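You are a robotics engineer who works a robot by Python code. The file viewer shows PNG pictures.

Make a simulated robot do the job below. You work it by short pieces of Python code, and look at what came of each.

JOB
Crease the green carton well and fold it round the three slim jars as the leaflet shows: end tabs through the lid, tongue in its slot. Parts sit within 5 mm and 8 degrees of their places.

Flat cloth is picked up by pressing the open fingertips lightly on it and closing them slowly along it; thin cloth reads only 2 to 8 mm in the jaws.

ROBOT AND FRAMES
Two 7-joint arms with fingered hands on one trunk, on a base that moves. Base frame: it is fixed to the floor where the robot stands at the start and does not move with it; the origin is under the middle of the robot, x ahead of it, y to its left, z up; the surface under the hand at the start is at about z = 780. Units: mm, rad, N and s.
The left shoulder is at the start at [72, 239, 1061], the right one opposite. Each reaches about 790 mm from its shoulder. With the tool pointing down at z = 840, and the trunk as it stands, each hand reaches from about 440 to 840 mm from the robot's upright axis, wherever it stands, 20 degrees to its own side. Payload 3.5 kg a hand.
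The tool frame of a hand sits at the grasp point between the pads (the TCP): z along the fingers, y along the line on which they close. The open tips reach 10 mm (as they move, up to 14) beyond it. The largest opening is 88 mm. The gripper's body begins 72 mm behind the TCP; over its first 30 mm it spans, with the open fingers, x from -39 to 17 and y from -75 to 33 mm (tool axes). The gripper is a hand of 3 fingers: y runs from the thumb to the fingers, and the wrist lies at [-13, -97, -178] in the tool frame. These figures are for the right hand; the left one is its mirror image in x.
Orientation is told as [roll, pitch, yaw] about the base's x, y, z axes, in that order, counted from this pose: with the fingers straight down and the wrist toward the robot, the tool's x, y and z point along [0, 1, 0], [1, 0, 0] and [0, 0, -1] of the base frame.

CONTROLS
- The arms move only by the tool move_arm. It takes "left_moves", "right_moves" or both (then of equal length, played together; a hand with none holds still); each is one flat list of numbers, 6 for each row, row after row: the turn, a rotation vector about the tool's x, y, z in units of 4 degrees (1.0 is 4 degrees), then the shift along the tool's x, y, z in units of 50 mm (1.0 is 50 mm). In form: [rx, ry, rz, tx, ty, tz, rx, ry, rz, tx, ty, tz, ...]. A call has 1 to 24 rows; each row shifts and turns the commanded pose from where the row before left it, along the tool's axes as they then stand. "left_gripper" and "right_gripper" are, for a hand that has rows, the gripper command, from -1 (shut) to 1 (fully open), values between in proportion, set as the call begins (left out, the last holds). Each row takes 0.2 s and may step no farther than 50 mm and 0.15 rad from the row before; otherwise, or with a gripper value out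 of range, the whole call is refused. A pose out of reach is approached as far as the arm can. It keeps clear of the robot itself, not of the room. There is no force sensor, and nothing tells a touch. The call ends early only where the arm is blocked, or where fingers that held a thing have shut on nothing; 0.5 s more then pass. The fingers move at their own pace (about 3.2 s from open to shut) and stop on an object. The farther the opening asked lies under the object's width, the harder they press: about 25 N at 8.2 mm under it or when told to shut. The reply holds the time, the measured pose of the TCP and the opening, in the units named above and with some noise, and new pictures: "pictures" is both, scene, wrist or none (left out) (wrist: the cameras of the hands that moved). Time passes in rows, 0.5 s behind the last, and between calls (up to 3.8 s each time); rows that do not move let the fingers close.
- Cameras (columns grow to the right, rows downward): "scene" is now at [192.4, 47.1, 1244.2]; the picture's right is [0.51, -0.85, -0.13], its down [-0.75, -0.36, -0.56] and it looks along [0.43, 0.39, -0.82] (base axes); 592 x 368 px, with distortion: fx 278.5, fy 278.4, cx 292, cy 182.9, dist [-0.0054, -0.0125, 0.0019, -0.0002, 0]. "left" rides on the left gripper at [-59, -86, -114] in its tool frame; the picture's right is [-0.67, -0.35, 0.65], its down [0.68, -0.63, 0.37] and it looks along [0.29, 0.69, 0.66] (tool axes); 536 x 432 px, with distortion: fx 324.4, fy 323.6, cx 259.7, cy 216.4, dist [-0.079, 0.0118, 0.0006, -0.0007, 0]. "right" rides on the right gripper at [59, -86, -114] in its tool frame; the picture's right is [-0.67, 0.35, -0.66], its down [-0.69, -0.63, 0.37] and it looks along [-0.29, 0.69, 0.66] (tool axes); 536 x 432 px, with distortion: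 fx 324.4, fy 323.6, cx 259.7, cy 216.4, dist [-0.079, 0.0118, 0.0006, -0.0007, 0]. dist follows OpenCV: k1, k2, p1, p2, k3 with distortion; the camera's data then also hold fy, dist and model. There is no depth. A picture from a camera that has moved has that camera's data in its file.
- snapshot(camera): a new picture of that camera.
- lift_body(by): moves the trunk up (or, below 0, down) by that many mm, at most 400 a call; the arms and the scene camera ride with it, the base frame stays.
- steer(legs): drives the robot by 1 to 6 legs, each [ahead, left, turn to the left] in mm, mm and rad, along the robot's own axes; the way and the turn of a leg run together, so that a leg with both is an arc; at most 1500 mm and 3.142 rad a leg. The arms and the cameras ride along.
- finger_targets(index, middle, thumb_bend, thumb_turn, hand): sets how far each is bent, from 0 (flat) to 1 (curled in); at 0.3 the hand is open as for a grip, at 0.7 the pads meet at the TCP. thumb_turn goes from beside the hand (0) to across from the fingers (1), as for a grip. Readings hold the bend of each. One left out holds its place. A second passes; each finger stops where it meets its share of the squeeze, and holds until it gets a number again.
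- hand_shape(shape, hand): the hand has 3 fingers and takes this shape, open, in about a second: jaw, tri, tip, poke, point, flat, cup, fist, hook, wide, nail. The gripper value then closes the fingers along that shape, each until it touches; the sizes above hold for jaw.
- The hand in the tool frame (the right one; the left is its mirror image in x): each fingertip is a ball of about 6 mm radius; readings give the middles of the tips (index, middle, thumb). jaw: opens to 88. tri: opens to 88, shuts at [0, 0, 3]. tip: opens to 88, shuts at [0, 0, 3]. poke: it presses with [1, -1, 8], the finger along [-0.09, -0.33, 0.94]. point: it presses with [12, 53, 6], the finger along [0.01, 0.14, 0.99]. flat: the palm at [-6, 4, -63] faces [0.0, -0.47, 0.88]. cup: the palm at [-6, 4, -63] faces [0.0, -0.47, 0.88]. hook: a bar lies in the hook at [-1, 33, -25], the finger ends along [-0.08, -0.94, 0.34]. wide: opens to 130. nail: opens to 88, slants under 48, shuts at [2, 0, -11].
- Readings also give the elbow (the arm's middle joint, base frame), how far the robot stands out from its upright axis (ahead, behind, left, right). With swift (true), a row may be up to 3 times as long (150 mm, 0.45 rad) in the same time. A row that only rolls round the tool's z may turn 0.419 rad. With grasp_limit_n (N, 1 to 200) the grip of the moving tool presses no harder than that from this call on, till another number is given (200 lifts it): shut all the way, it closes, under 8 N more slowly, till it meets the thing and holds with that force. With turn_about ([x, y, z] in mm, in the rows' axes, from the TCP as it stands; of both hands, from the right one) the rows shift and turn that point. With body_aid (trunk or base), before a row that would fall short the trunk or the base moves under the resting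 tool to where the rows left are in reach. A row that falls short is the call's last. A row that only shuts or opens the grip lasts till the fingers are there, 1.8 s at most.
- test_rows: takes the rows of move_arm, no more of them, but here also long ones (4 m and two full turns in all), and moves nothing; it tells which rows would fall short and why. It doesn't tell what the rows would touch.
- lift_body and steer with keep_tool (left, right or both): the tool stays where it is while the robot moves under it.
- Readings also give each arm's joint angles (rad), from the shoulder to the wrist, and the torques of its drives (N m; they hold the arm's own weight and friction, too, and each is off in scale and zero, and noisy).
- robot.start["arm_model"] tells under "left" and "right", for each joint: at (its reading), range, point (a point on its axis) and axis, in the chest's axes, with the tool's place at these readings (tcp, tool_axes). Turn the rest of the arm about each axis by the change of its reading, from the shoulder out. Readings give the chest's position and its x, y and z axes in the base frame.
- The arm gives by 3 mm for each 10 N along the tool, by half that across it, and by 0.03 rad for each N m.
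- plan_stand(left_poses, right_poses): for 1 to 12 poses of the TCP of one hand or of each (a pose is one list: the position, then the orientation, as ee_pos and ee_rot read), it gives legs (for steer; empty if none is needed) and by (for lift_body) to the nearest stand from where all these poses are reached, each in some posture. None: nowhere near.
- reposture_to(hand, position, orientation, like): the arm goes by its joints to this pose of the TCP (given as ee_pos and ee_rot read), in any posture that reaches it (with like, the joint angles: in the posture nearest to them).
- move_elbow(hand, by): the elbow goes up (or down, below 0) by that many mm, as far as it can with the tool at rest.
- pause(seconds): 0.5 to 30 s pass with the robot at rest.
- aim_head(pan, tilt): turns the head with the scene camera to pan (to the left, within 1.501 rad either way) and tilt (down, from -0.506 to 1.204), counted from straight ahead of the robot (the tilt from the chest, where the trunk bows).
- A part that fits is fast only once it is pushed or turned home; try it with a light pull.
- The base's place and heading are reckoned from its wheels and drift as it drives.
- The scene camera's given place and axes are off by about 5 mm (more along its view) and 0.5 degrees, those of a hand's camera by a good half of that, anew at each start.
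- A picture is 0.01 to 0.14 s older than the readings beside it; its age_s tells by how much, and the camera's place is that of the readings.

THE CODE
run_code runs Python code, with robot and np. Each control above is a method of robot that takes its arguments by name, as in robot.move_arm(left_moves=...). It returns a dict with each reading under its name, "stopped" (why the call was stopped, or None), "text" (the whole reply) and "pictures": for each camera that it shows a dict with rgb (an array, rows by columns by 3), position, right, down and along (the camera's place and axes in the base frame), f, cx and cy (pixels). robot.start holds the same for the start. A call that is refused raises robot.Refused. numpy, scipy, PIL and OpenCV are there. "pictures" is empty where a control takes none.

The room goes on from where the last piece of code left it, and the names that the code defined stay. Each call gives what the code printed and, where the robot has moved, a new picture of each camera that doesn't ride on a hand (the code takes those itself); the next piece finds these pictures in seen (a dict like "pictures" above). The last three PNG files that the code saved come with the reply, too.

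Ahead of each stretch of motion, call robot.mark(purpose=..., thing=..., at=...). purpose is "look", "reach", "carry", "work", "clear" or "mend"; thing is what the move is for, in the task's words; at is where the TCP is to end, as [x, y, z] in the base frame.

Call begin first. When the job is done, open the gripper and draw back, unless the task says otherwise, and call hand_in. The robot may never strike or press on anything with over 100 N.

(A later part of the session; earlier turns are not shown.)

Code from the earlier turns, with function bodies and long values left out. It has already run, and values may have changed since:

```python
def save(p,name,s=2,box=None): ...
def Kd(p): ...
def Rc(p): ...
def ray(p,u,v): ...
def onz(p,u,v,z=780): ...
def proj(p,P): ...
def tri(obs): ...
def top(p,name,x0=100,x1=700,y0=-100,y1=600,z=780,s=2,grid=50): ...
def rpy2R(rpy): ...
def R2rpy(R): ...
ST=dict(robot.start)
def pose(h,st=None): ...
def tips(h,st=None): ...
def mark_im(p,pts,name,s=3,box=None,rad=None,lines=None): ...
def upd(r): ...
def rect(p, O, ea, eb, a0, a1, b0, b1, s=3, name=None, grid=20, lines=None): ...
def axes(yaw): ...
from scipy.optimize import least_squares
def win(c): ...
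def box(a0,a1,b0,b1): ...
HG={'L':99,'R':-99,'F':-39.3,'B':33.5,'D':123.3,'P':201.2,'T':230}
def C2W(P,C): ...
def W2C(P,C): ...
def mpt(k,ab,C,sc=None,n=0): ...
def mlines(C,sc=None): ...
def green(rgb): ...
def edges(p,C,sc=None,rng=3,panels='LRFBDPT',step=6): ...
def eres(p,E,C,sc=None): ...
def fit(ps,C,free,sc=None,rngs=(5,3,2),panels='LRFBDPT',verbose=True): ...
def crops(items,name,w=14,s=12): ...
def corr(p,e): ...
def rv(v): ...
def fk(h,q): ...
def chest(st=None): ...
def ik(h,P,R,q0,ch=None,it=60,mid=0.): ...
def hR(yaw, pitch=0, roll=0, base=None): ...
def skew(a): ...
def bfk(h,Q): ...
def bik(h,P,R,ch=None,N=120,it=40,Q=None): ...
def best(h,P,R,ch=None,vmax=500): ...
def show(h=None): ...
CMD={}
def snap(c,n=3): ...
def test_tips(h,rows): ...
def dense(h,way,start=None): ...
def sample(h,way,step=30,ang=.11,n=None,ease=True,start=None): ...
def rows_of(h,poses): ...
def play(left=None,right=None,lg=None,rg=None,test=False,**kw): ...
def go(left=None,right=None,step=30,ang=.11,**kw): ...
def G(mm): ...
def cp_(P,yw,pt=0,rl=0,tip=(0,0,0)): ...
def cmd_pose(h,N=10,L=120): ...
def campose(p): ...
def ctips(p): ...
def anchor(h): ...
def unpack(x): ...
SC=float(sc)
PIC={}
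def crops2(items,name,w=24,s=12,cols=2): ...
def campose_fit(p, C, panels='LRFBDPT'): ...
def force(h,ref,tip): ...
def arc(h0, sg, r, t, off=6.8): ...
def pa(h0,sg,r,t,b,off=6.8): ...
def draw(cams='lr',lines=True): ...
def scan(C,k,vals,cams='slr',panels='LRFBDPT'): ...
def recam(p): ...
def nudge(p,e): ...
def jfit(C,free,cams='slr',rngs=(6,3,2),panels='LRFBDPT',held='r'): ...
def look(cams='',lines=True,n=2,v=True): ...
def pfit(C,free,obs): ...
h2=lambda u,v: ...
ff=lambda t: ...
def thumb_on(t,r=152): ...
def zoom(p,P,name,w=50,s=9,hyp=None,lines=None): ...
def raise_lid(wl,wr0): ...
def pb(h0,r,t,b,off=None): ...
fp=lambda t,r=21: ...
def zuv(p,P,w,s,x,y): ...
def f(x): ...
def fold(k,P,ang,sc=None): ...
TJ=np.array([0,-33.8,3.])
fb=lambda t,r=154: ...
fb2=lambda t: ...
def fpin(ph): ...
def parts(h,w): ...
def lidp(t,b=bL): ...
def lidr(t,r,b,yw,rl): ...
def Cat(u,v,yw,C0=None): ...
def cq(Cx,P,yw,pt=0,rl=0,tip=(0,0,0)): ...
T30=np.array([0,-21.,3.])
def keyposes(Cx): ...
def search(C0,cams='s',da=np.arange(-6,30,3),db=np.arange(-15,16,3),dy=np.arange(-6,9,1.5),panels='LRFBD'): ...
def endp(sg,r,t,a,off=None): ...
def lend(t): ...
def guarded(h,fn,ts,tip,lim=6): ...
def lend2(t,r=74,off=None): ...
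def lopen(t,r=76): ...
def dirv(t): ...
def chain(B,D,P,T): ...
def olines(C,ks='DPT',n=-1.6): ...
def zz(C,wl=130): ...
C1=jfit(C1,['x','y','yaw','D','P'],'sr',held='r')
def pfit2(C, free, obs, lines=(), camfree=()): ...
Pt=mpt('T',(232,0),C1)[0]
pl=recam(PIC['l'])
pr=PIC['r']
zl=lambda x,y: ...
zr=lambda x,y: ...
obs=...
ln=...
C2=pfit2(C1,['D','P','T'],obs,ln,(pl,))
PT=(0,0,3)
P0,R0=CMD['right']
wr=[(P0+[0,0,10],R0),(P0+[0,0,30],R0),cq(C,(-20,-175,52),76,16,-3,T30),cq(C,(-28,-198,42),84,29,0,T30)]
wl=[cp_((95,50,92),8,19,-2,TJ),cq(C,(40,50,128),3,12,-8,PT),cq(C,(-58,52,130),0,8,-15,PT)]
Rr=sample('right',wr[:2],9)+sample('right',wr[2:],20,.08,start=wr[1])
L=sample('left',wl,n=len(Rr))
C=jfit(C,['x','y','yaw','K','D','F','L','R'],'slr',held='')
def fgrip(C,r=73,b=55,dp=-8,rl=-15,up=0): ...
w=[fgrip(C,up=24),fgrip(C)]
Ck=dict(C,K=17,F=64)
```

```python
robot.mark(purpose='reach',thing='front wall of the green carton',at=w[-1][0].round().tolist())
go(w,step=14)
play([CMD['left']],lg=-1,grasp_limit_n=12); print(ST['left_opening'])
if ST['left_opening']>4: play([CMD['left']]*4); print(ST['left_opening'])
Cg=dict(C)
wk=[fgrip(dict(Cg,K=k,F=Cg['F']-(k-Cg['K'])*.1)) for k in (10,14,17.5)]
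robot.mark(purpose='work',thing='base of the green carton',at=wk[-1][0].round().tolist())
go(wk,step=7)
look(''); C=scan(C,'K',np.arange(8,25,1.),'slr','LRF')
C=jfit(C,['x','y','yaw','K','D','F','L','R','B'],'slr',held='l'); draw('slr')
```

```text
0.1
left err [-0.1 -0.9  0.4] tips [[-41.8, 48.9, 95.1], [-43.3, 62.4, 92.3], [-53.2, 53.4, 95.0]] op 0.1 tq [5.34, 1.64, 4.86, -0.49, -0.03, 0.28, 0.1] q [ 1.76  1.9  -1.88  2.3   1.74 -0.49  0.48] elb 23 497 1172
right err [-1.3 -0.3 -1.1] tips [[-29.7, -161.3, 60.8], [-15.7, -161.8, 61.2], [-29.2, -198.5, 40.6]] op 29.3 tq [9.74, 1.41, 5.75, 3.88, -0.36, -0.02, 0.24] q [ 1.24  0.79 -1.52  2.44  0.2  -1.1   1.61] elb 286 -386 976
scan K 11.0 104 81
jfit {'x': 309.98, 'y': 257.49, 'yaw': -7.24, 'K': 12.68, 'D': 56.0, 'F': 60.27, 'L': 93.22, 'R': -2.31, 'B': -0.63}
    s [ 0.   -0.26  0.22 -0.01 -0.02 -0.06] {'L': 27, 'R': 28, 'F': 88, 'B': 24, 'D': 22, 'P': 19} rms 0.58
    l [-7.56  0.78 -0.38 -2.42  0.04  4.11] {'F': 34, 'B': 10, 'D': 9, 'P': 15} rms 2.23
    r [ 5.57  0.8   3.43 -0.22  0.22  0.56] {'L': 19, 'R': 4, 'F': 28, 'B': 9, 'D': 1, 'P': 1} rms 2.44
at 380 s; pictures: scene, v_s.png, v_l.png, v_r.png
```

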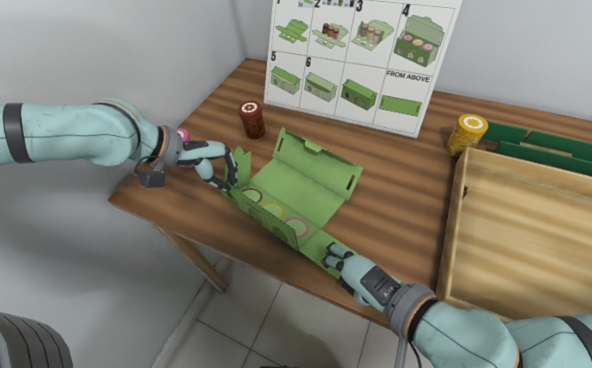

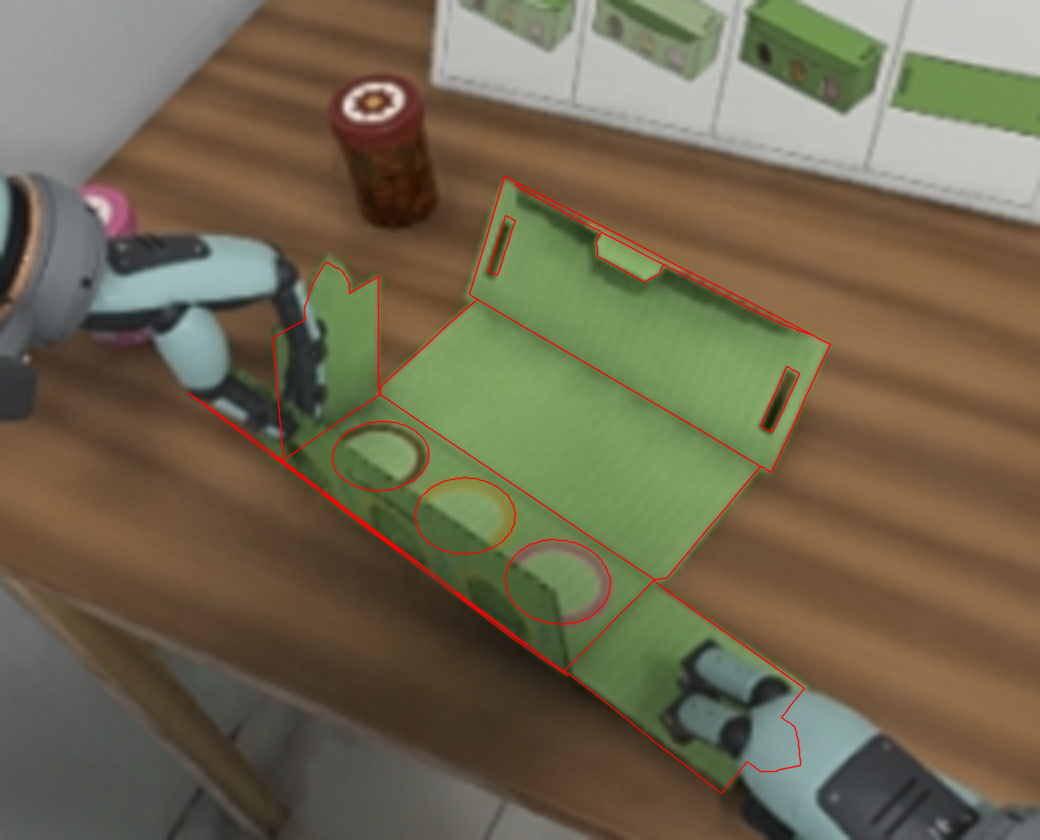

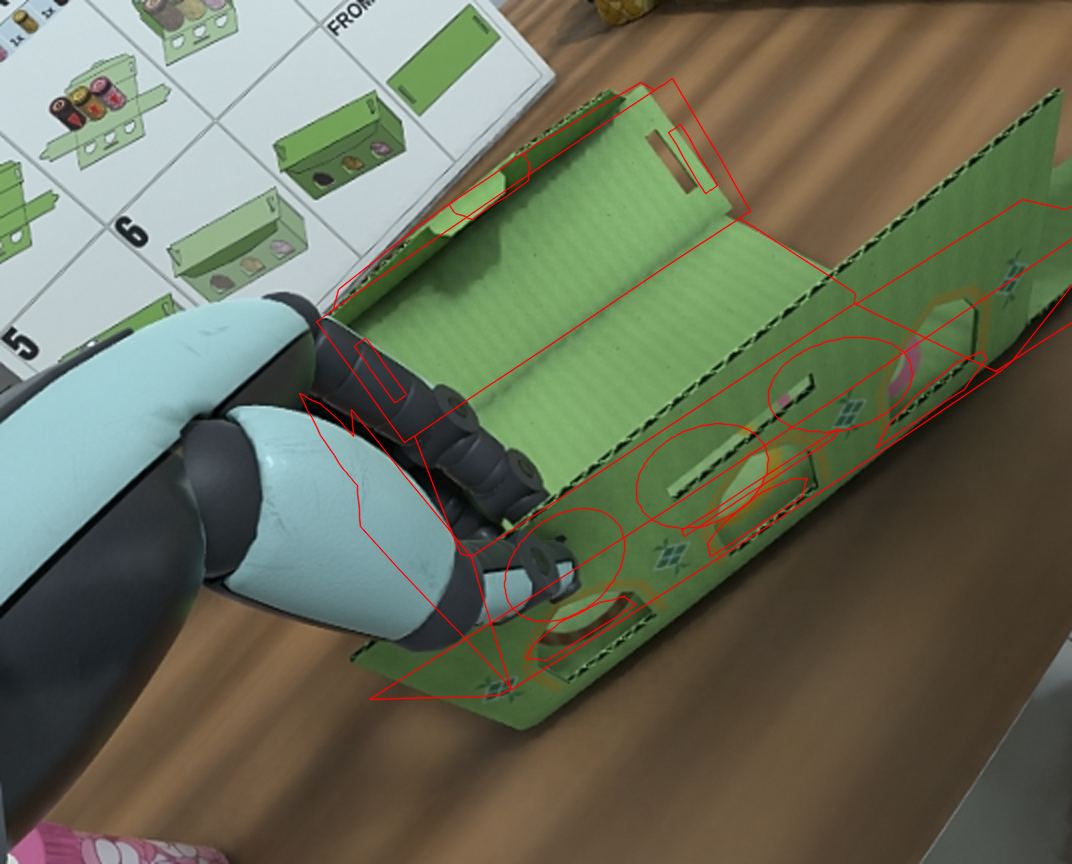

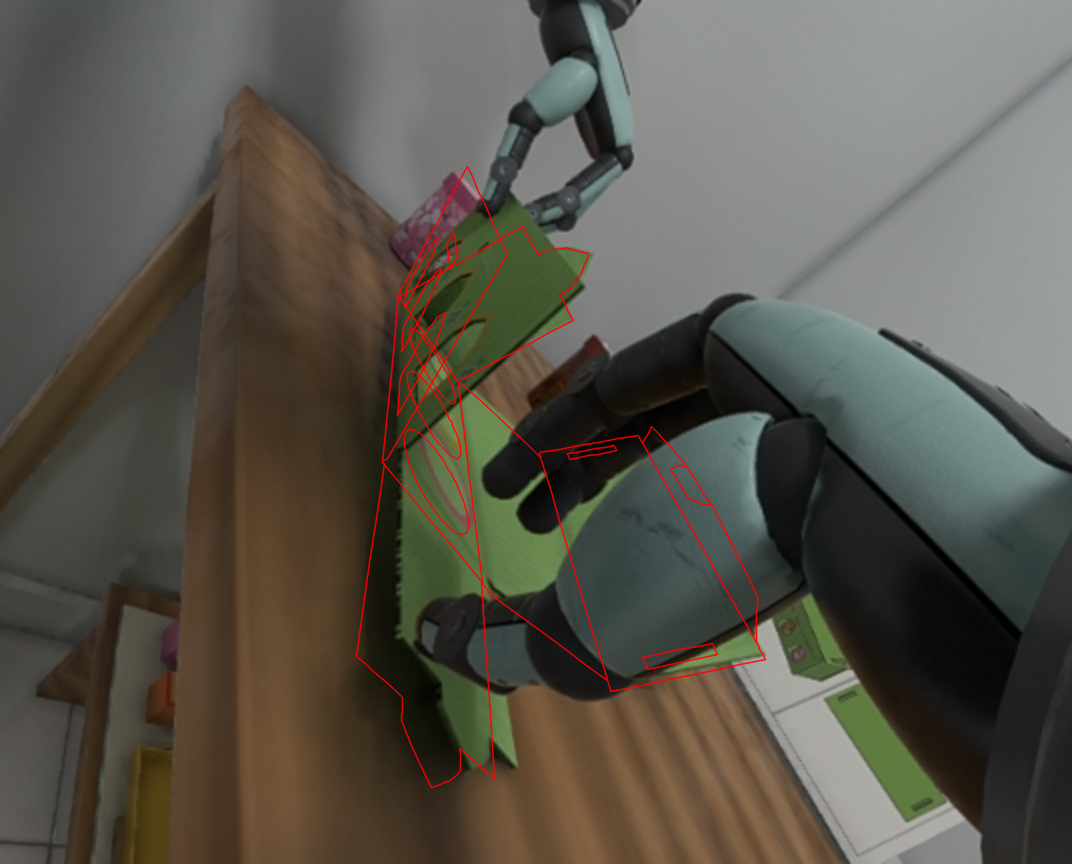

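```python
def reset_pics():
    for c in 'slr':
        if 'base' in PIC[c]: PIC[c]=dict(PIC[c]['base'],base=PIC[c]['base'])
reset_pics()
pl,pr,ps=PIC['l'],PIC['r'],PIC['s']
obs=[(pl,'F',(-128.7,-103.3),0,h2(1059,89)),(pl,'F',(-128.7,103.3),0,h2(350,657)),(pl,'D',(201.2,-110),0,h2(644,84)),(pl,'D',(123.3,-110),0,h2(729,211)),
     (pr,'F',(-128.7,-103.3),0,h2(584,288)),(pr,'F',(-128.7,103.3),0,h2(511,194)),(pr,'R',(-38.3,-188),0,h2(400,637)),(pr,'R',(32.7,-188),0,h2(518,766)),(pr,'L',(-2.8,216.3),0,h2(593,253))]
C=pfit2(dict(C,K=17,F=75,B=0,R=0,L=92,D=52),['x','y','yaw','K','F','D'],obs,(),(pl,pr))
C=jfit(C,['x','y','yaw','K','D','F','L','R','B'],'slr',held='l'); draw('slr')
```

```text
pfit2 {'x': 306.72, 'y': 257.12, 'yaw': -6.84, 'K': 16.02, 'F': 73.17, 'D': 50.6} [-0.5  1.5 -0.5 -0.1 -0.9 -0.5  2.8 -2.4  1.1  1.9 -2.2 -4.3  0.1  0.2 -0.6 -0.4  0.7  1.1] [ 1.4  1.  -0.9 -1.4 -1.  -0.3]
jfit {'x': 305.63, 'y': 256.58, 'yaw': -6.35, 'K': 16.51, 'D': 52.76, 'F': 72.08, 'L': 92.42, 'R': 0.1, 'B': -0.27}
    s [-0.12 -0.08  0.14 -0.01  0.01  0.01] {'L': 24, 'R': 26, 'F': 20, 'B': 24, 'D': 27, 'P': 20} rms 0.25
    l [ 1.1   0.62 -2.75 -0.17  0.08  0.05] {'R': 3, 'F': 34, 'B': 11, 'D': 21, 'P': 8} rms 0.46
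    r [-0.15 -0.08 -0.68 -0.   -0.02 -0.1 ] {'L': 16, 'R': 12, 'F': 29, 'B': 9, 'D': 6} rms 0.61
at 380 s; pictures: v_s.png, v_l.png, v_r.png
```

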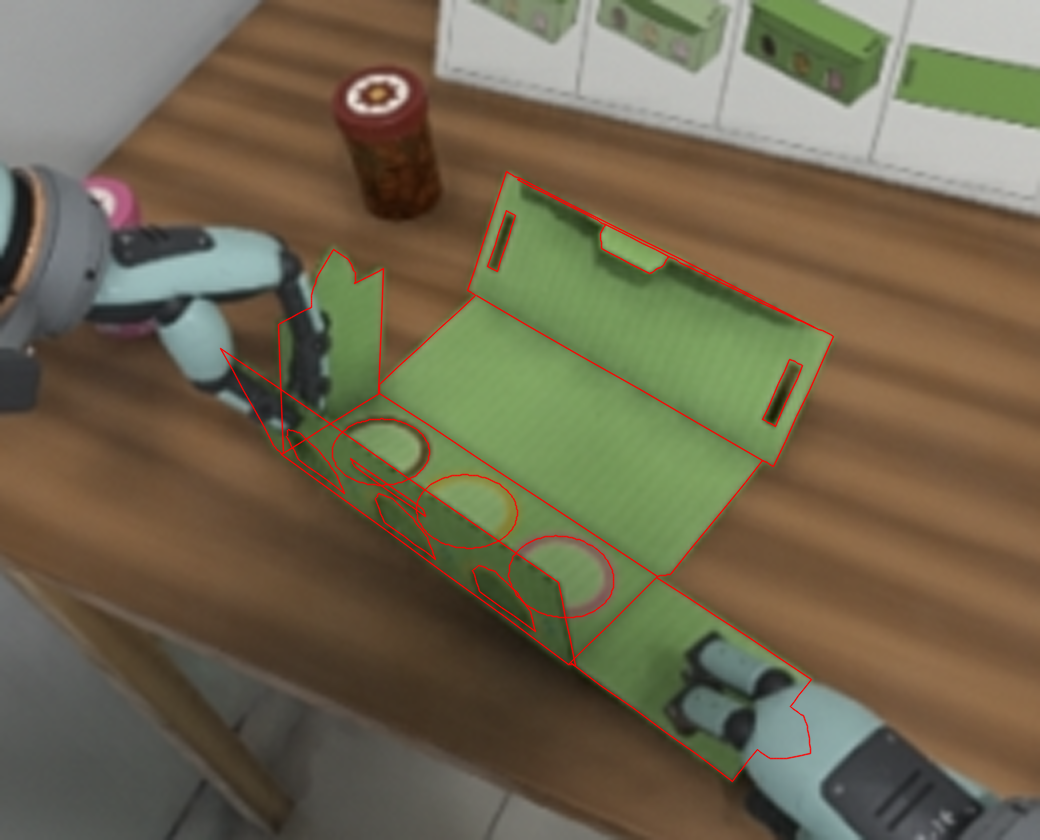

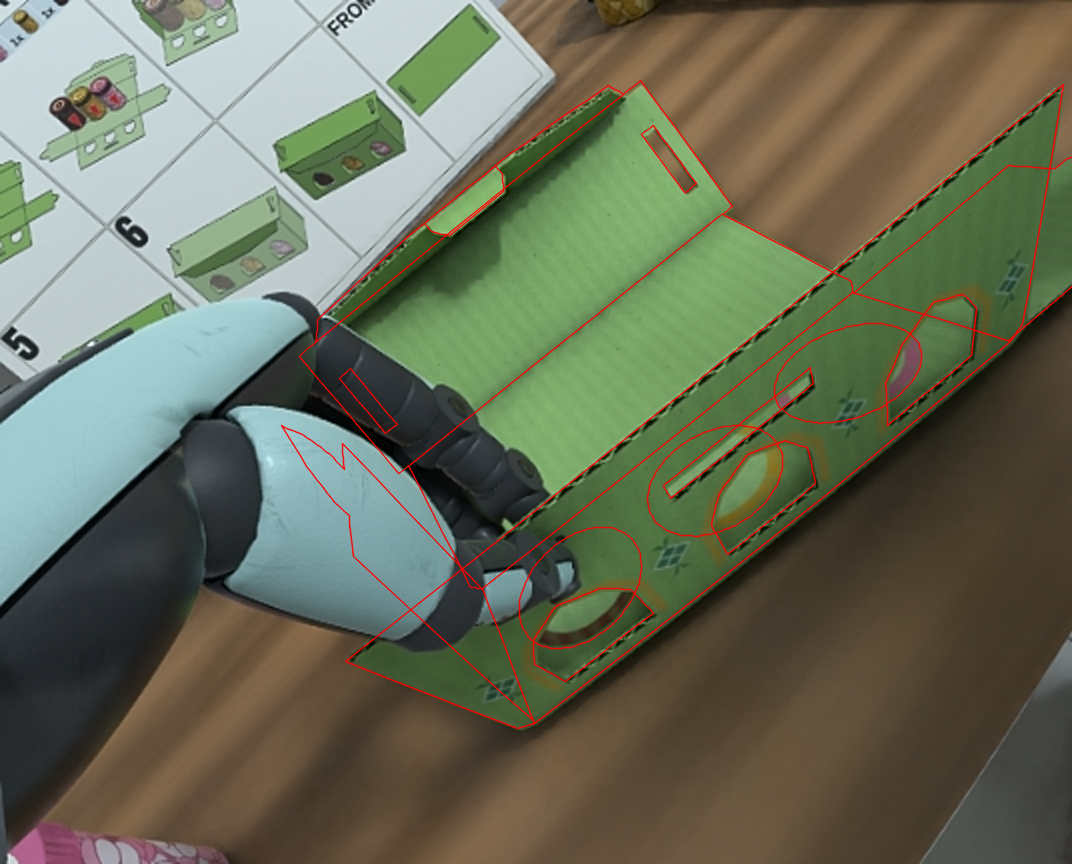

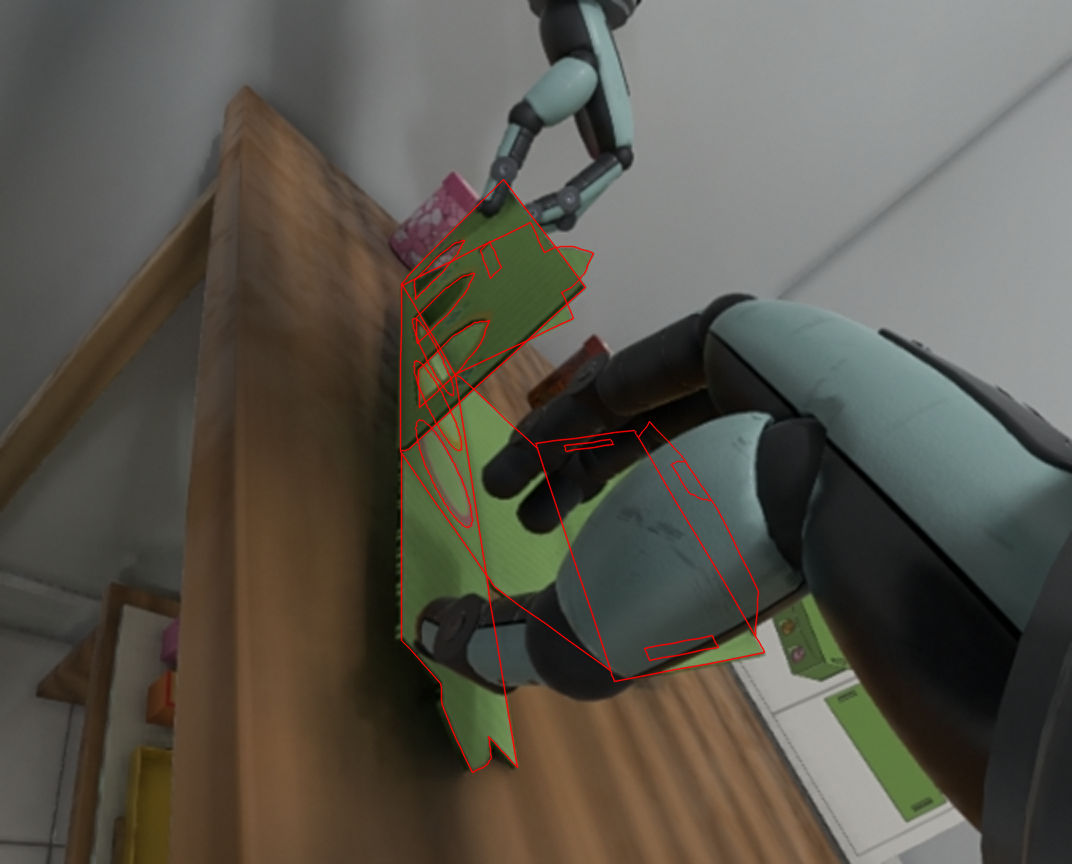

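```python
T30=np.array([0.2,-22,2.9]); F30=np.array([-2.3,20.7,3.1])
def rend(t,r=None,a=None,off=None):
    r=r or np.interp(t,[10,25,45,70],[86,83,79,75]); a=np.interp(t,[55,110],[-27,-8]) if a is None else a
    return cp_(endp(-1,r,t,a,off),80,np.interp(t,[70,150],[30,15]),0,T30)
w1=[cp_((-28,-196,22),80,30,0,T30),cp_((-27,-192,9),80,30,0,T30),cp_((-27,-184,8.5),80,30,0,T30)]
Rr=sample('right',w1,10); n1=len(Rr)
Rr+=sample('right',[rend(t) for t in range(12,41,4)],8,start=w1[-1])
# left: keep the grip's place on the wall
def wallframe(C):
    o=mpt('F',(-39.3,0),C)[0]; ez=mpt('F',(-49.3,0),C)[0]-o; ez/=np.linalg.norm(ez); eb=axes(C['yaw'])[1]; return o,np.c_[np.cross(eb,ez),eb,ez]
o,M=wallframe(C); GP=(M.T@(CMD['left'][0]-o),M.T@CMD['left'][1]); print(GP[0])
def lheld(Cx,dz=0): o,M=wallframe(Cx); return (o+M@GP[0]+[0,0,dz],M@GP[1])
wl=[lheld(dict(C,K=k,F=np.interp(k,[0,16.5],[80,72.1])),dz) for k,dz in ((11,0),(5,0),(0,-.3))]
L=[CMD['left']]*(n1+1)+sample('left',wl,n=4)
if play(L,Rr,test=True):
    robot.mark(purpose='work',thing='right end of the green carton',at=Rr[-1][0].round().tolist())
    play(L,Rr)
    C.update(K=0,F=80,R=42,B=0); look('')
    C=scan(C,'R',np.arange(25,60,1.),'slr','R')
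    C=jfit(C,['x','y','yaw','K','D','F','R','B'],'slr',held='l'); draw('slr')
```

```text
[ 1.74 55.54 76.16]
13 rows: ['every row is in reach']
left err [-1.5 -0.6  0.7] tips [[-47.0, 48.6, 74.7], [-46.8, 62.2, 71.9], [-57.7, 54.2, 72.9]] op 0.1 tq [4.58, 2.44, 4.4, 0.4, 0.06, 0.15, 0.03] q [ 1.67  1.96 -1.96  2.37  1.25 -0.21  0.64] elb 1 498 1167
right err [ 0.   0.9 -1.6] tips [[-25.1, -124.6, 64.8], [-11.1, -126.0, 65.3], [-27.1, -161.7, 44.4]] op 30.8 tq [11.01, 1.66, 6.98, 3.74, -0.38, -0.13, 0.16] q [ 1.33  0.72 -1.5   2.31  0.24 -1.    1.59] elb 301 -360 987
scan R 44.0 32 16
jfit {'x': 307.03, 'y': 257.99, 'yaw': -5.73, 'K': -0.79, 'D': 52.93, 'F': 80.3, 'R': 41.26, 'B': 10.54}
    s [-0.42 -0.02  0.01  0.02  0.04  0.01] {'L': 27, 'R': 13, 'F': 40, 'B': 24, 'D': 17, 'P': 19} rms 0.58
    l [ 2.54 -2.14 -3.2   1.33  0.02  0.25] {'L': 1, 'R': 16, 'F': 35, 'B': 12, 'D': 15} rms 0.80
    r [ 0.99  6.4  -4.95  0.16 -0.1  -0.18] {'L': 20, 'R': 5, 'F': 34, 'B': 7, 'D': 9} rms 1.82
at 383 s; pictures: scene, v_s.png, v_l.png, v_r.png
```

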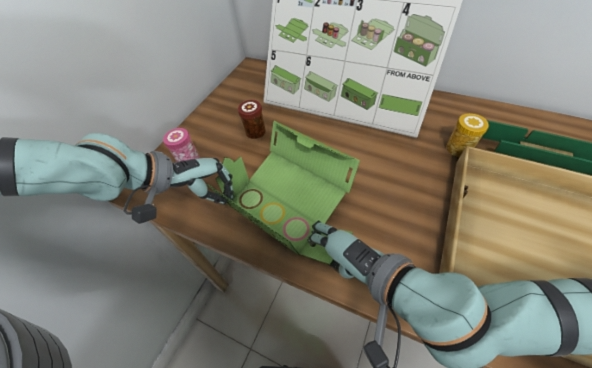

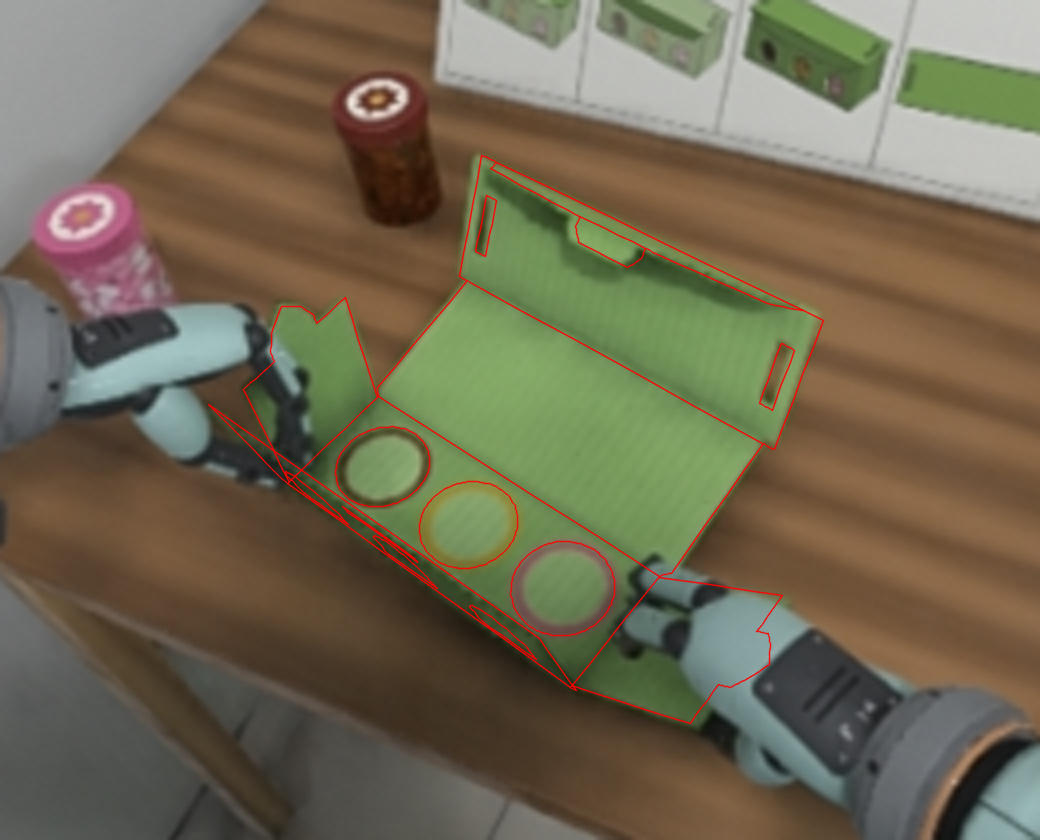

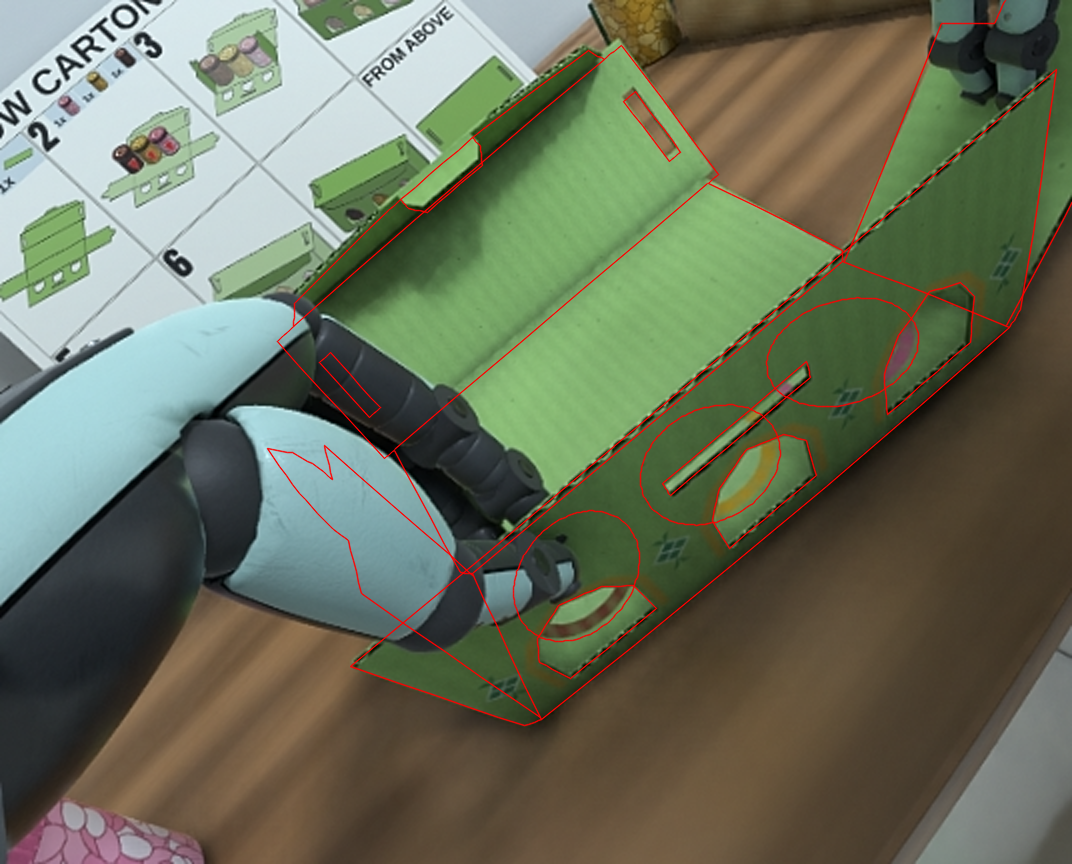

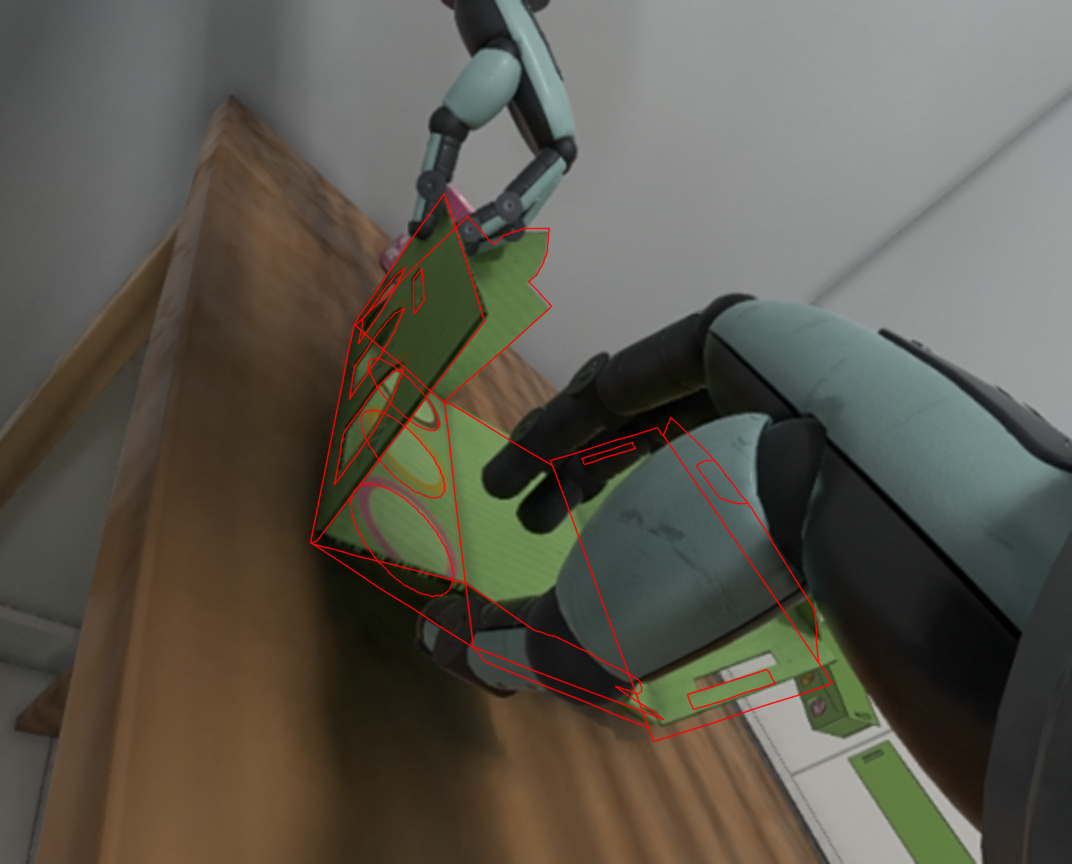

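```python
C.update(K=0,x=306,y=256.8,yaw=np.radians(-6.1))
w=[rend(t) for t in range(44,137,4)]
if go(None,w,step=11,test=True):
    robot.mark(purpose='work',thing='right end of the green carton',at=w[-1][0].round().tolist())
    go(None,w,step=11)
    C.update(R=137); look('')
    C=scan(C,'R',np.arange(125,150,1.),'slr','R'); C=scan(C,'B',np.arange(0,25,1.),'slr','BD')
    C=jfit(C,['x','y','yaw','K','D','F','R','B'],'slr',held='l'); draw('slr')
```

```text
14 rows: ['every row is in reach']
left err [-1.4 -0.   0.8] tips [[-46.4, 49.4, 74.5], [-46.8, 62.7, 72.1], [-56.5, 55.9, 72.4]] op 0.1 tq [4.58, 2.6, 4.35, 0.35, 0.1, 0.32, 0.06] q [ 1.67  1.96 -1.96  2.37  1.24 -0.21  0.65] elb 1 498 1168
right err [0.3 0.9 0.9] tips [[-5.2, -6.9, 71.7], [8.8, -8.2, 72.0], [-7.6, -46.4, 60.5]] op 30.1 tq [14.04, 1.66, 8.19, 0.99, -0.43, -0.11, 0.29] q [ 1.71  0.39 -1.54  1.83  0.74 -0.88  1.47] elb 330 -228 1066
scan R 125.0 20 11
scan B 24.0 30 9
jfit {'x': 313.89, 'y': 263.81, 'yaw': -4.33, 'K': -3.15, 'D': 58.54, 'F': 80.17, 'R': 121.49, 'B': 16.83}
    s [-0.26  0.08 -0.39 -0.01  0.06 -0.  ] {'L': 28, 'R': 2, 'F': 50, 'B': 12, 'D': 22, 'P': 2} rms 1.08
    l [ 1.04  0.63 -3.08 -0.04 -0.04  0.4 ] {'L': 2, 'R': 15, 'F': 23, 'D': 3, 'P': 2} rms 1.74
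    r [ 0.63 -2.06 -0.63 -0.05  0.    0.04] {'L': 19, 'R': 5, 'F': 24, 'B': 4, 'P': 2} rms 1.79
at 386 s; pictures: scene, v_s.png, v_l.png, v_r.png
```

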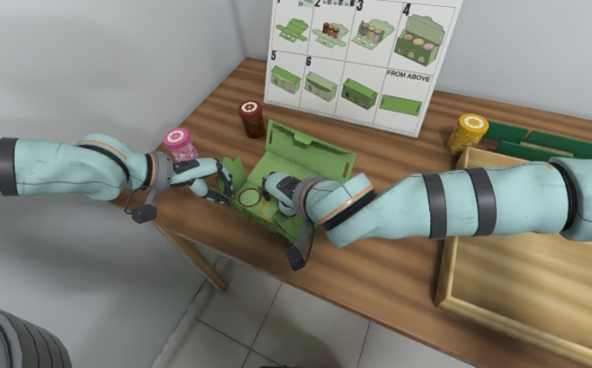

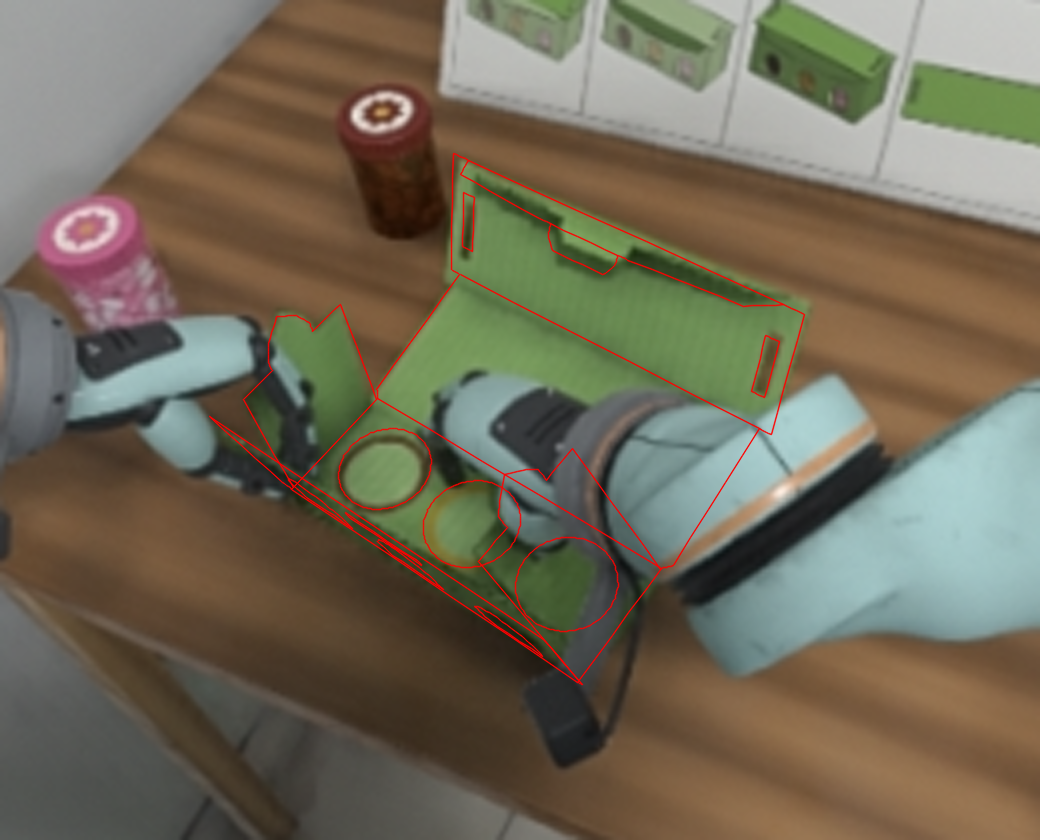

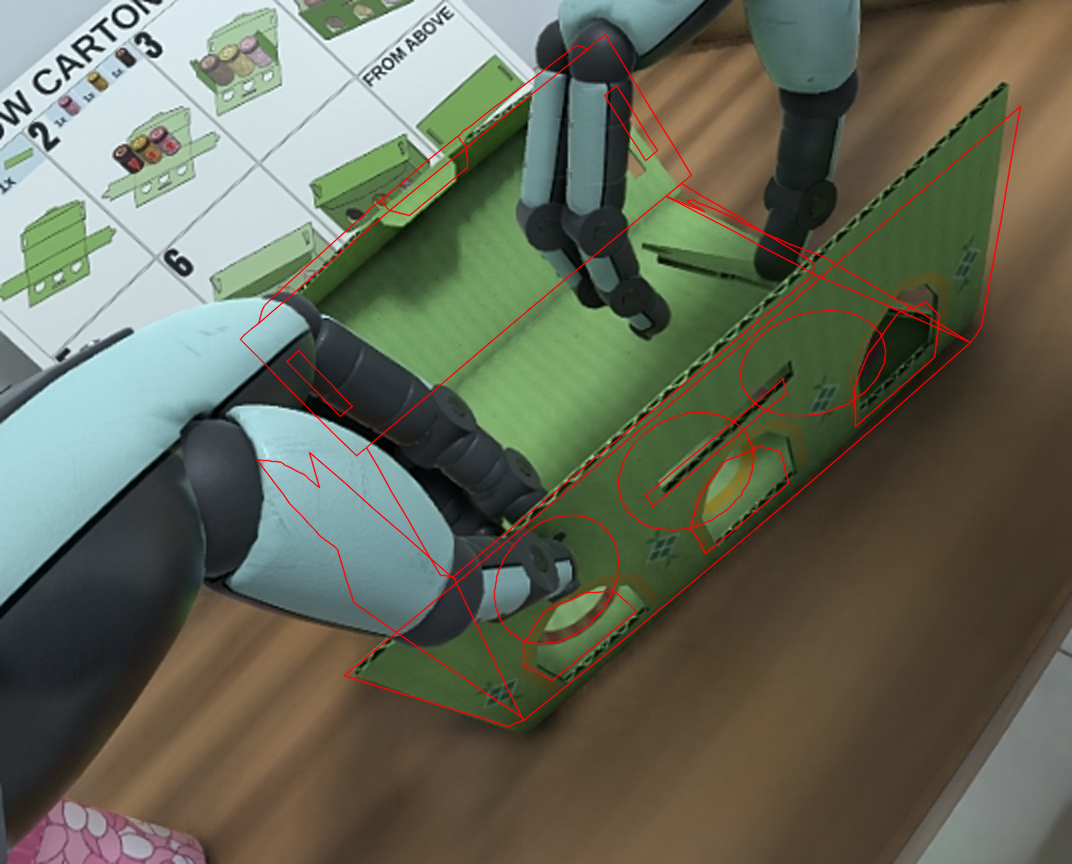

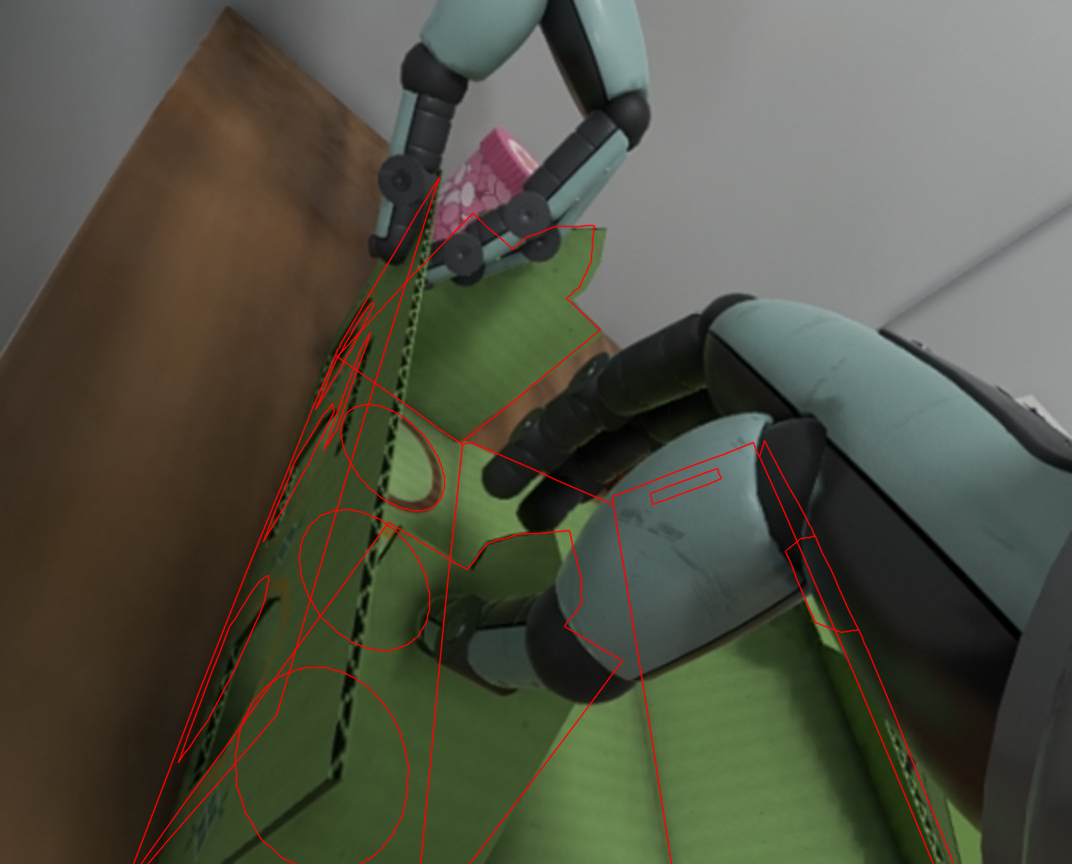

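```python
_fold3=fold
def fold(k,P,ang,sc=None):
    P=_fold3(k,P,ang,sc); W=ang.get('W',0)
    if W:
        t=-np.radians(W); h=HG['L']*(sc or SC); d=P[:,1]-h; n=P[:,2].copy()
        P[:,1]=h+d*np.cos(t)-n*np.sin(t); P[:,2]=d*np.sin(t)+n*np.cos(t)
    return P
reset_pics(); pl,pr,ps=PIC['l'],PIC['r'],PIC['s']
obs=[(pl,'F',(-128.7,-103.3),0,h2(1004,82)),(pl,'F',(-128.7,103.3),0,h2(352,671)),(pl,'F',(-104.5,-23),-1.6,h2(792,360)),(pl,'F',(-44,103.3),-1.6,h2(519,733)),
     (pr,'F',(-128.7,-103.3),0,h2(344,777)),(pr,'F',(-128.7,103.3),0,h2(441,178)),(pr,'L',(-2.8,216.3),0,h2(606,228)),(pr,'R',(-2.8,-207),-1.6,h2(570,530)),(pr,'R',(-17.6,-188),-1.6,h2(467,567)),(pr,'R',(-38.3,-188),-1.6,h2(402,528)),(pl,'R',(32.7,-188),-1.6,h2(642,244))]
C=pfit2(dict(C,K=0,W=2,B=12,D=53,R=128),['x','y','yaw','K','W','F','R'],obs,(),(pl,pr))
C=scan(C,'B',np.arange(5,25,1.),'s','BD')
C=jfit(C,['x','y','yaw','K','W','D','F','R','B','L'],'slr',held='l'); draw('slr')
```

```text
pfit2 {'x': 312.96, 'y': 260.1, 'yaw': -2.36, 'K': -0.43, 'W': 0.58, 'F': 78.82, 'R': 132.45} [-0.1  0.2  0.4  0.3 -1.5  1.3  1.2  0.2 -0.1  0.6  1.4 -2.1 -0.2  2.1 -5.4 -1.   3.6  1.1  0.7 -1.2  0.3 -2.8] [ 0.9 -0.3 -0.8 -0.9  0.3 -1.4]
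scan B 15.0 42 31
jfit {'x': 311.82, 'y': 259.85, 'yaw': -1.68, 'K': 0.76, 'W': 0.33, 'D': 53.32, 'F': 77.43, 'R': 131.79, 'B': 13.35, 'L': 91.18}
    s [-0.36 -0.17 -0.14 -0.02  0.05  0.01] {'L': 28, 'R': 1, 'F': 39, 'B': 12, 'D': 30, 'P': 18} rms 0.41
    l [ 1.28 -0.11 -1.92 -0.16 -0.1  -0.07] {'L': 2, 'R': 1, 'F': 48, 'B': 8, 'D': 11, 'P': 1} rms 0.65
    r [ 1.06  2.08 -2.11  0.06  0.05  0.05] {'L': 19, 'R': 2, 'F': 14, 'B': 6, 'P': 2} rms 0.71
at 386 s; pictures: v_s.png, v_l.png, v_r.png
```

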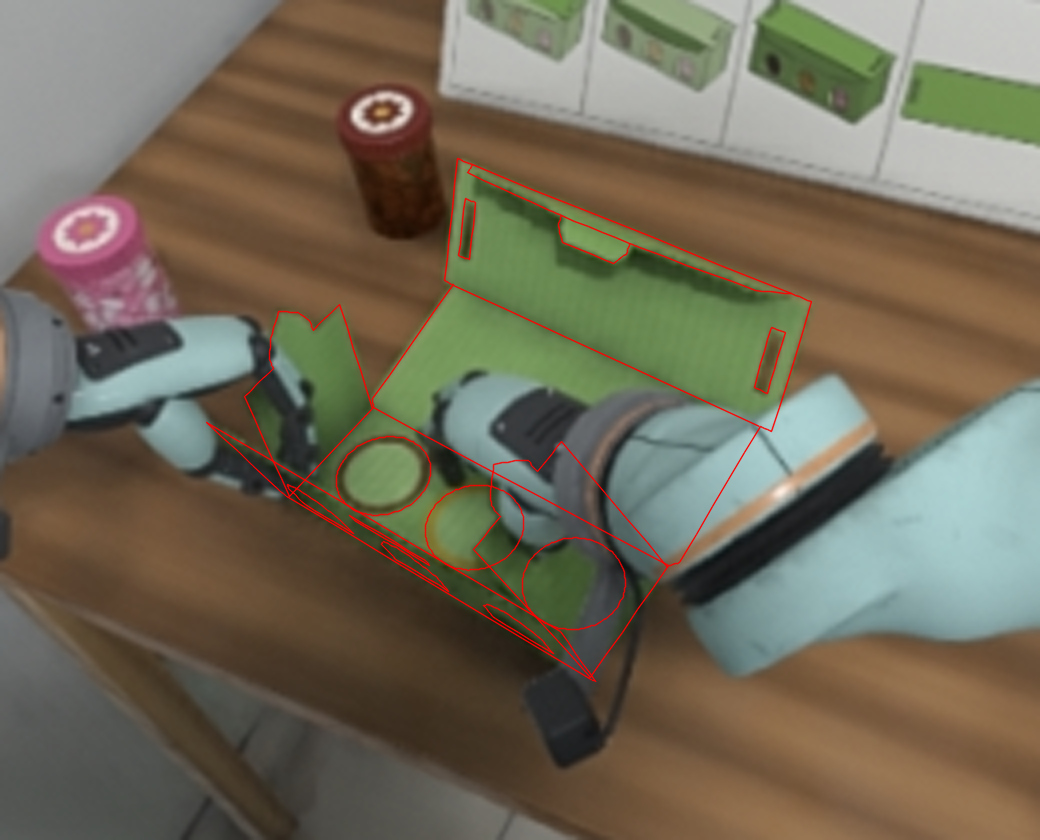

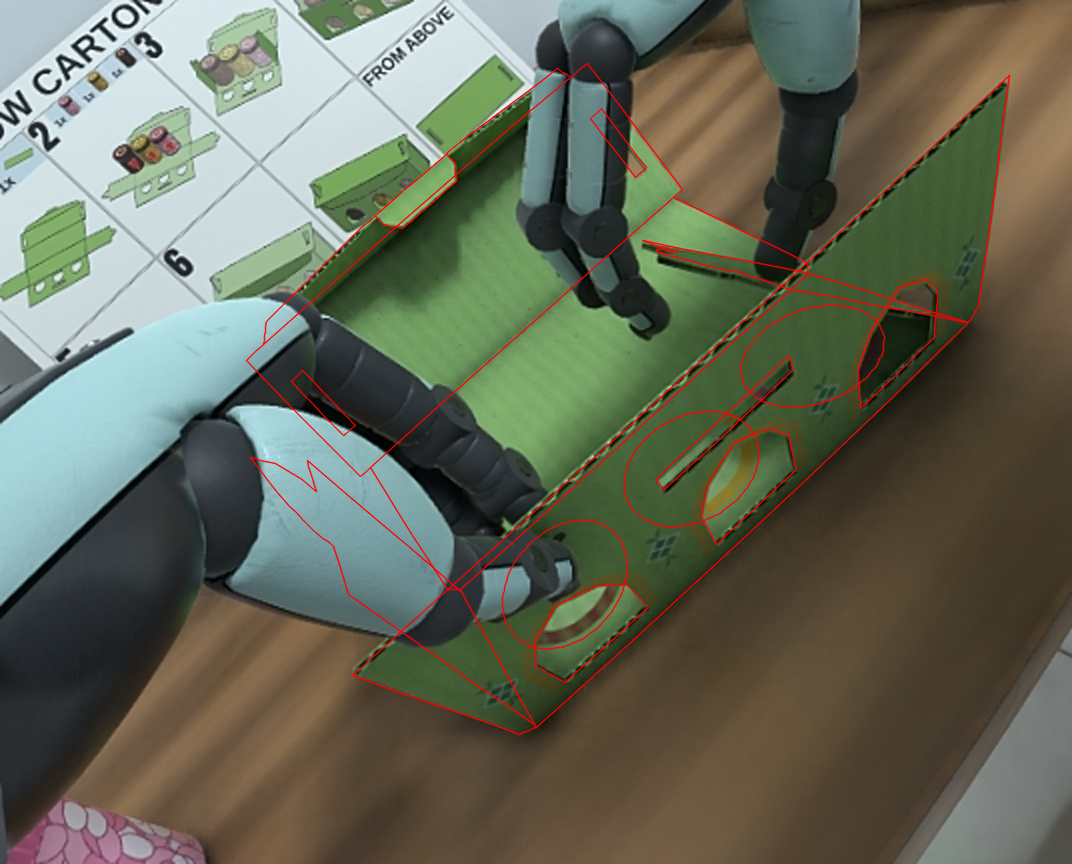

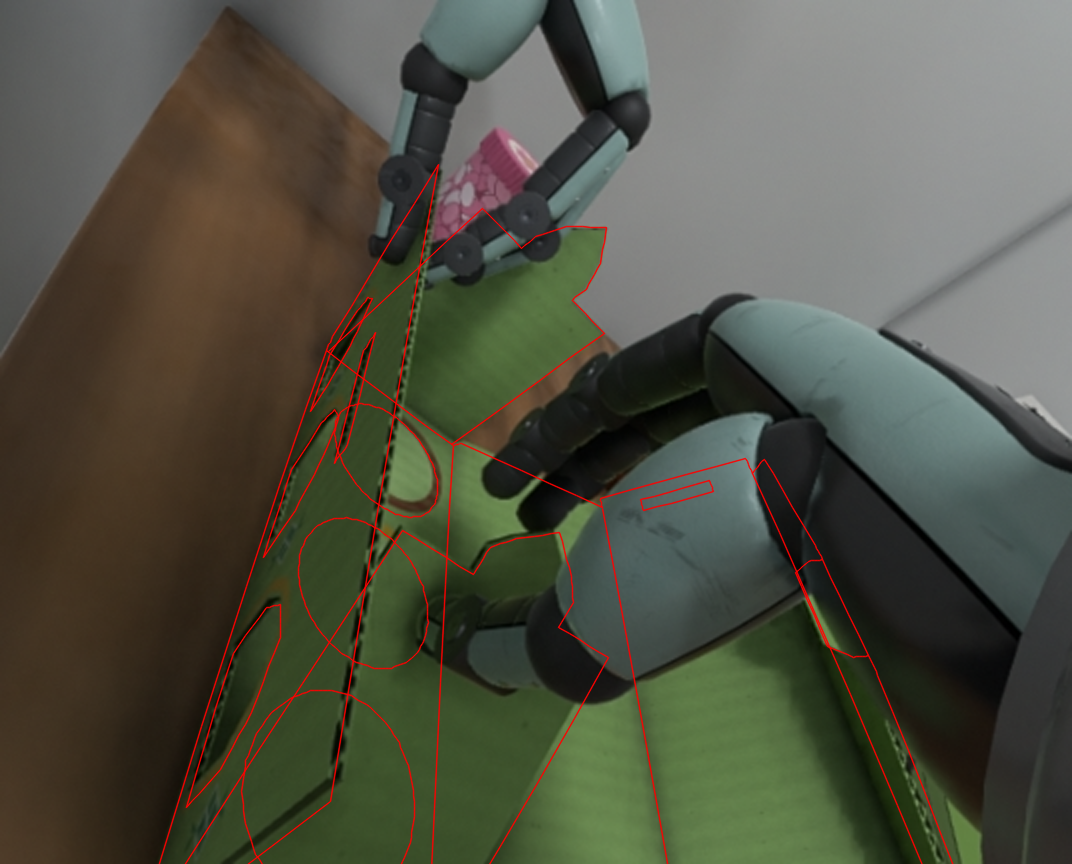

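```python
C.update(K=0,W=0)
print(W2C(CMD['right'][0]+CMD['right'][1]@T30,C))
def rend2(t,r=75,a=-16,off=None,pt=None): return cp_(endp(-1,r,t,a,off),76,np.interp(t,[70,150],[24,15]) if pt is None else pt,0,T30)
w=[rend2(t) for t in range(136,161,4)]
if go(None,w+[rend2(167)],step=10,test=True):
    robot.mark(purpose='work',thing='right end of the green carton',at=rend2(167)[0].round().tolist())
    go(None,w,step=10)
    hit=guarded('right',rend2,[167],T30)
    if not hit: upd(robot.pause(seconds=11))
    C.update(R=169); look('')
    C=jfit(C,['x','y','yaw','D','F','B'],'slr',held='l',panels='LFBDP'); draw('slr')
```

```text
[-17.41 -50.54  58.24]
6 rows: ['every row is in reach']
167 [-0.1  0.6 -0.4] [13.03, 1.78, 7.9, 1.19, -0.35, -0.14, 0.28]
left err [-1.5  0.1  0.8] tips [[-48.5, 48.5, 74.9], [-47.7, 62.8, 72.0], [-58.5, 55.1, 73.6]] op 0.1 tq [4.35, 2.24, 4.35, 0.16, 0.05, 0.29, 0.07] q [ 1.67  1.96 -1.96  2.37  1.24 -0.21  0.65] elb 1 498 1168
right err [ 0.7 -1.1 -0.6] tips [[-9.7, 14.4, 36.2], [4.1, 12.0, 36.4], [-15.4, -25.9, 26.6]] op 31.0 tq [13.65, 1.8, 7.71, 0.86, -0.32, -0.05, 0.24] q [ 1.7   0.28 -1.58  1.66  0.77 -0.81  1.41] elb 323 -195 1049
jfit {'x': 312.47, 'y': 261.13, 'yaw': -1.45, 'D': 53.11, 'F': 78.71, 'B': 12.81}
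    s [-0.15  0.11  0.15  0.01  0.    0.01] {'L': 27, 'F': 30, 'B': 12, 'D': 31, 'P': 18} rms 0.37
    l [ 1.44  0.34 -4.05  0.07 -0.5   0.01] {'L': 2, 'F': 45, 'B': 3, 'D': 2, 'P': 6} rms 0.62
    r [-0.08 -1.54 -0.53 -0.09 -0.17 -0.02] {'L': 6, 'F': 17, 'B': 4} rms 1.51
at 399 s; pictures: scene, v_s.png, v_l.png, v_r.png
```

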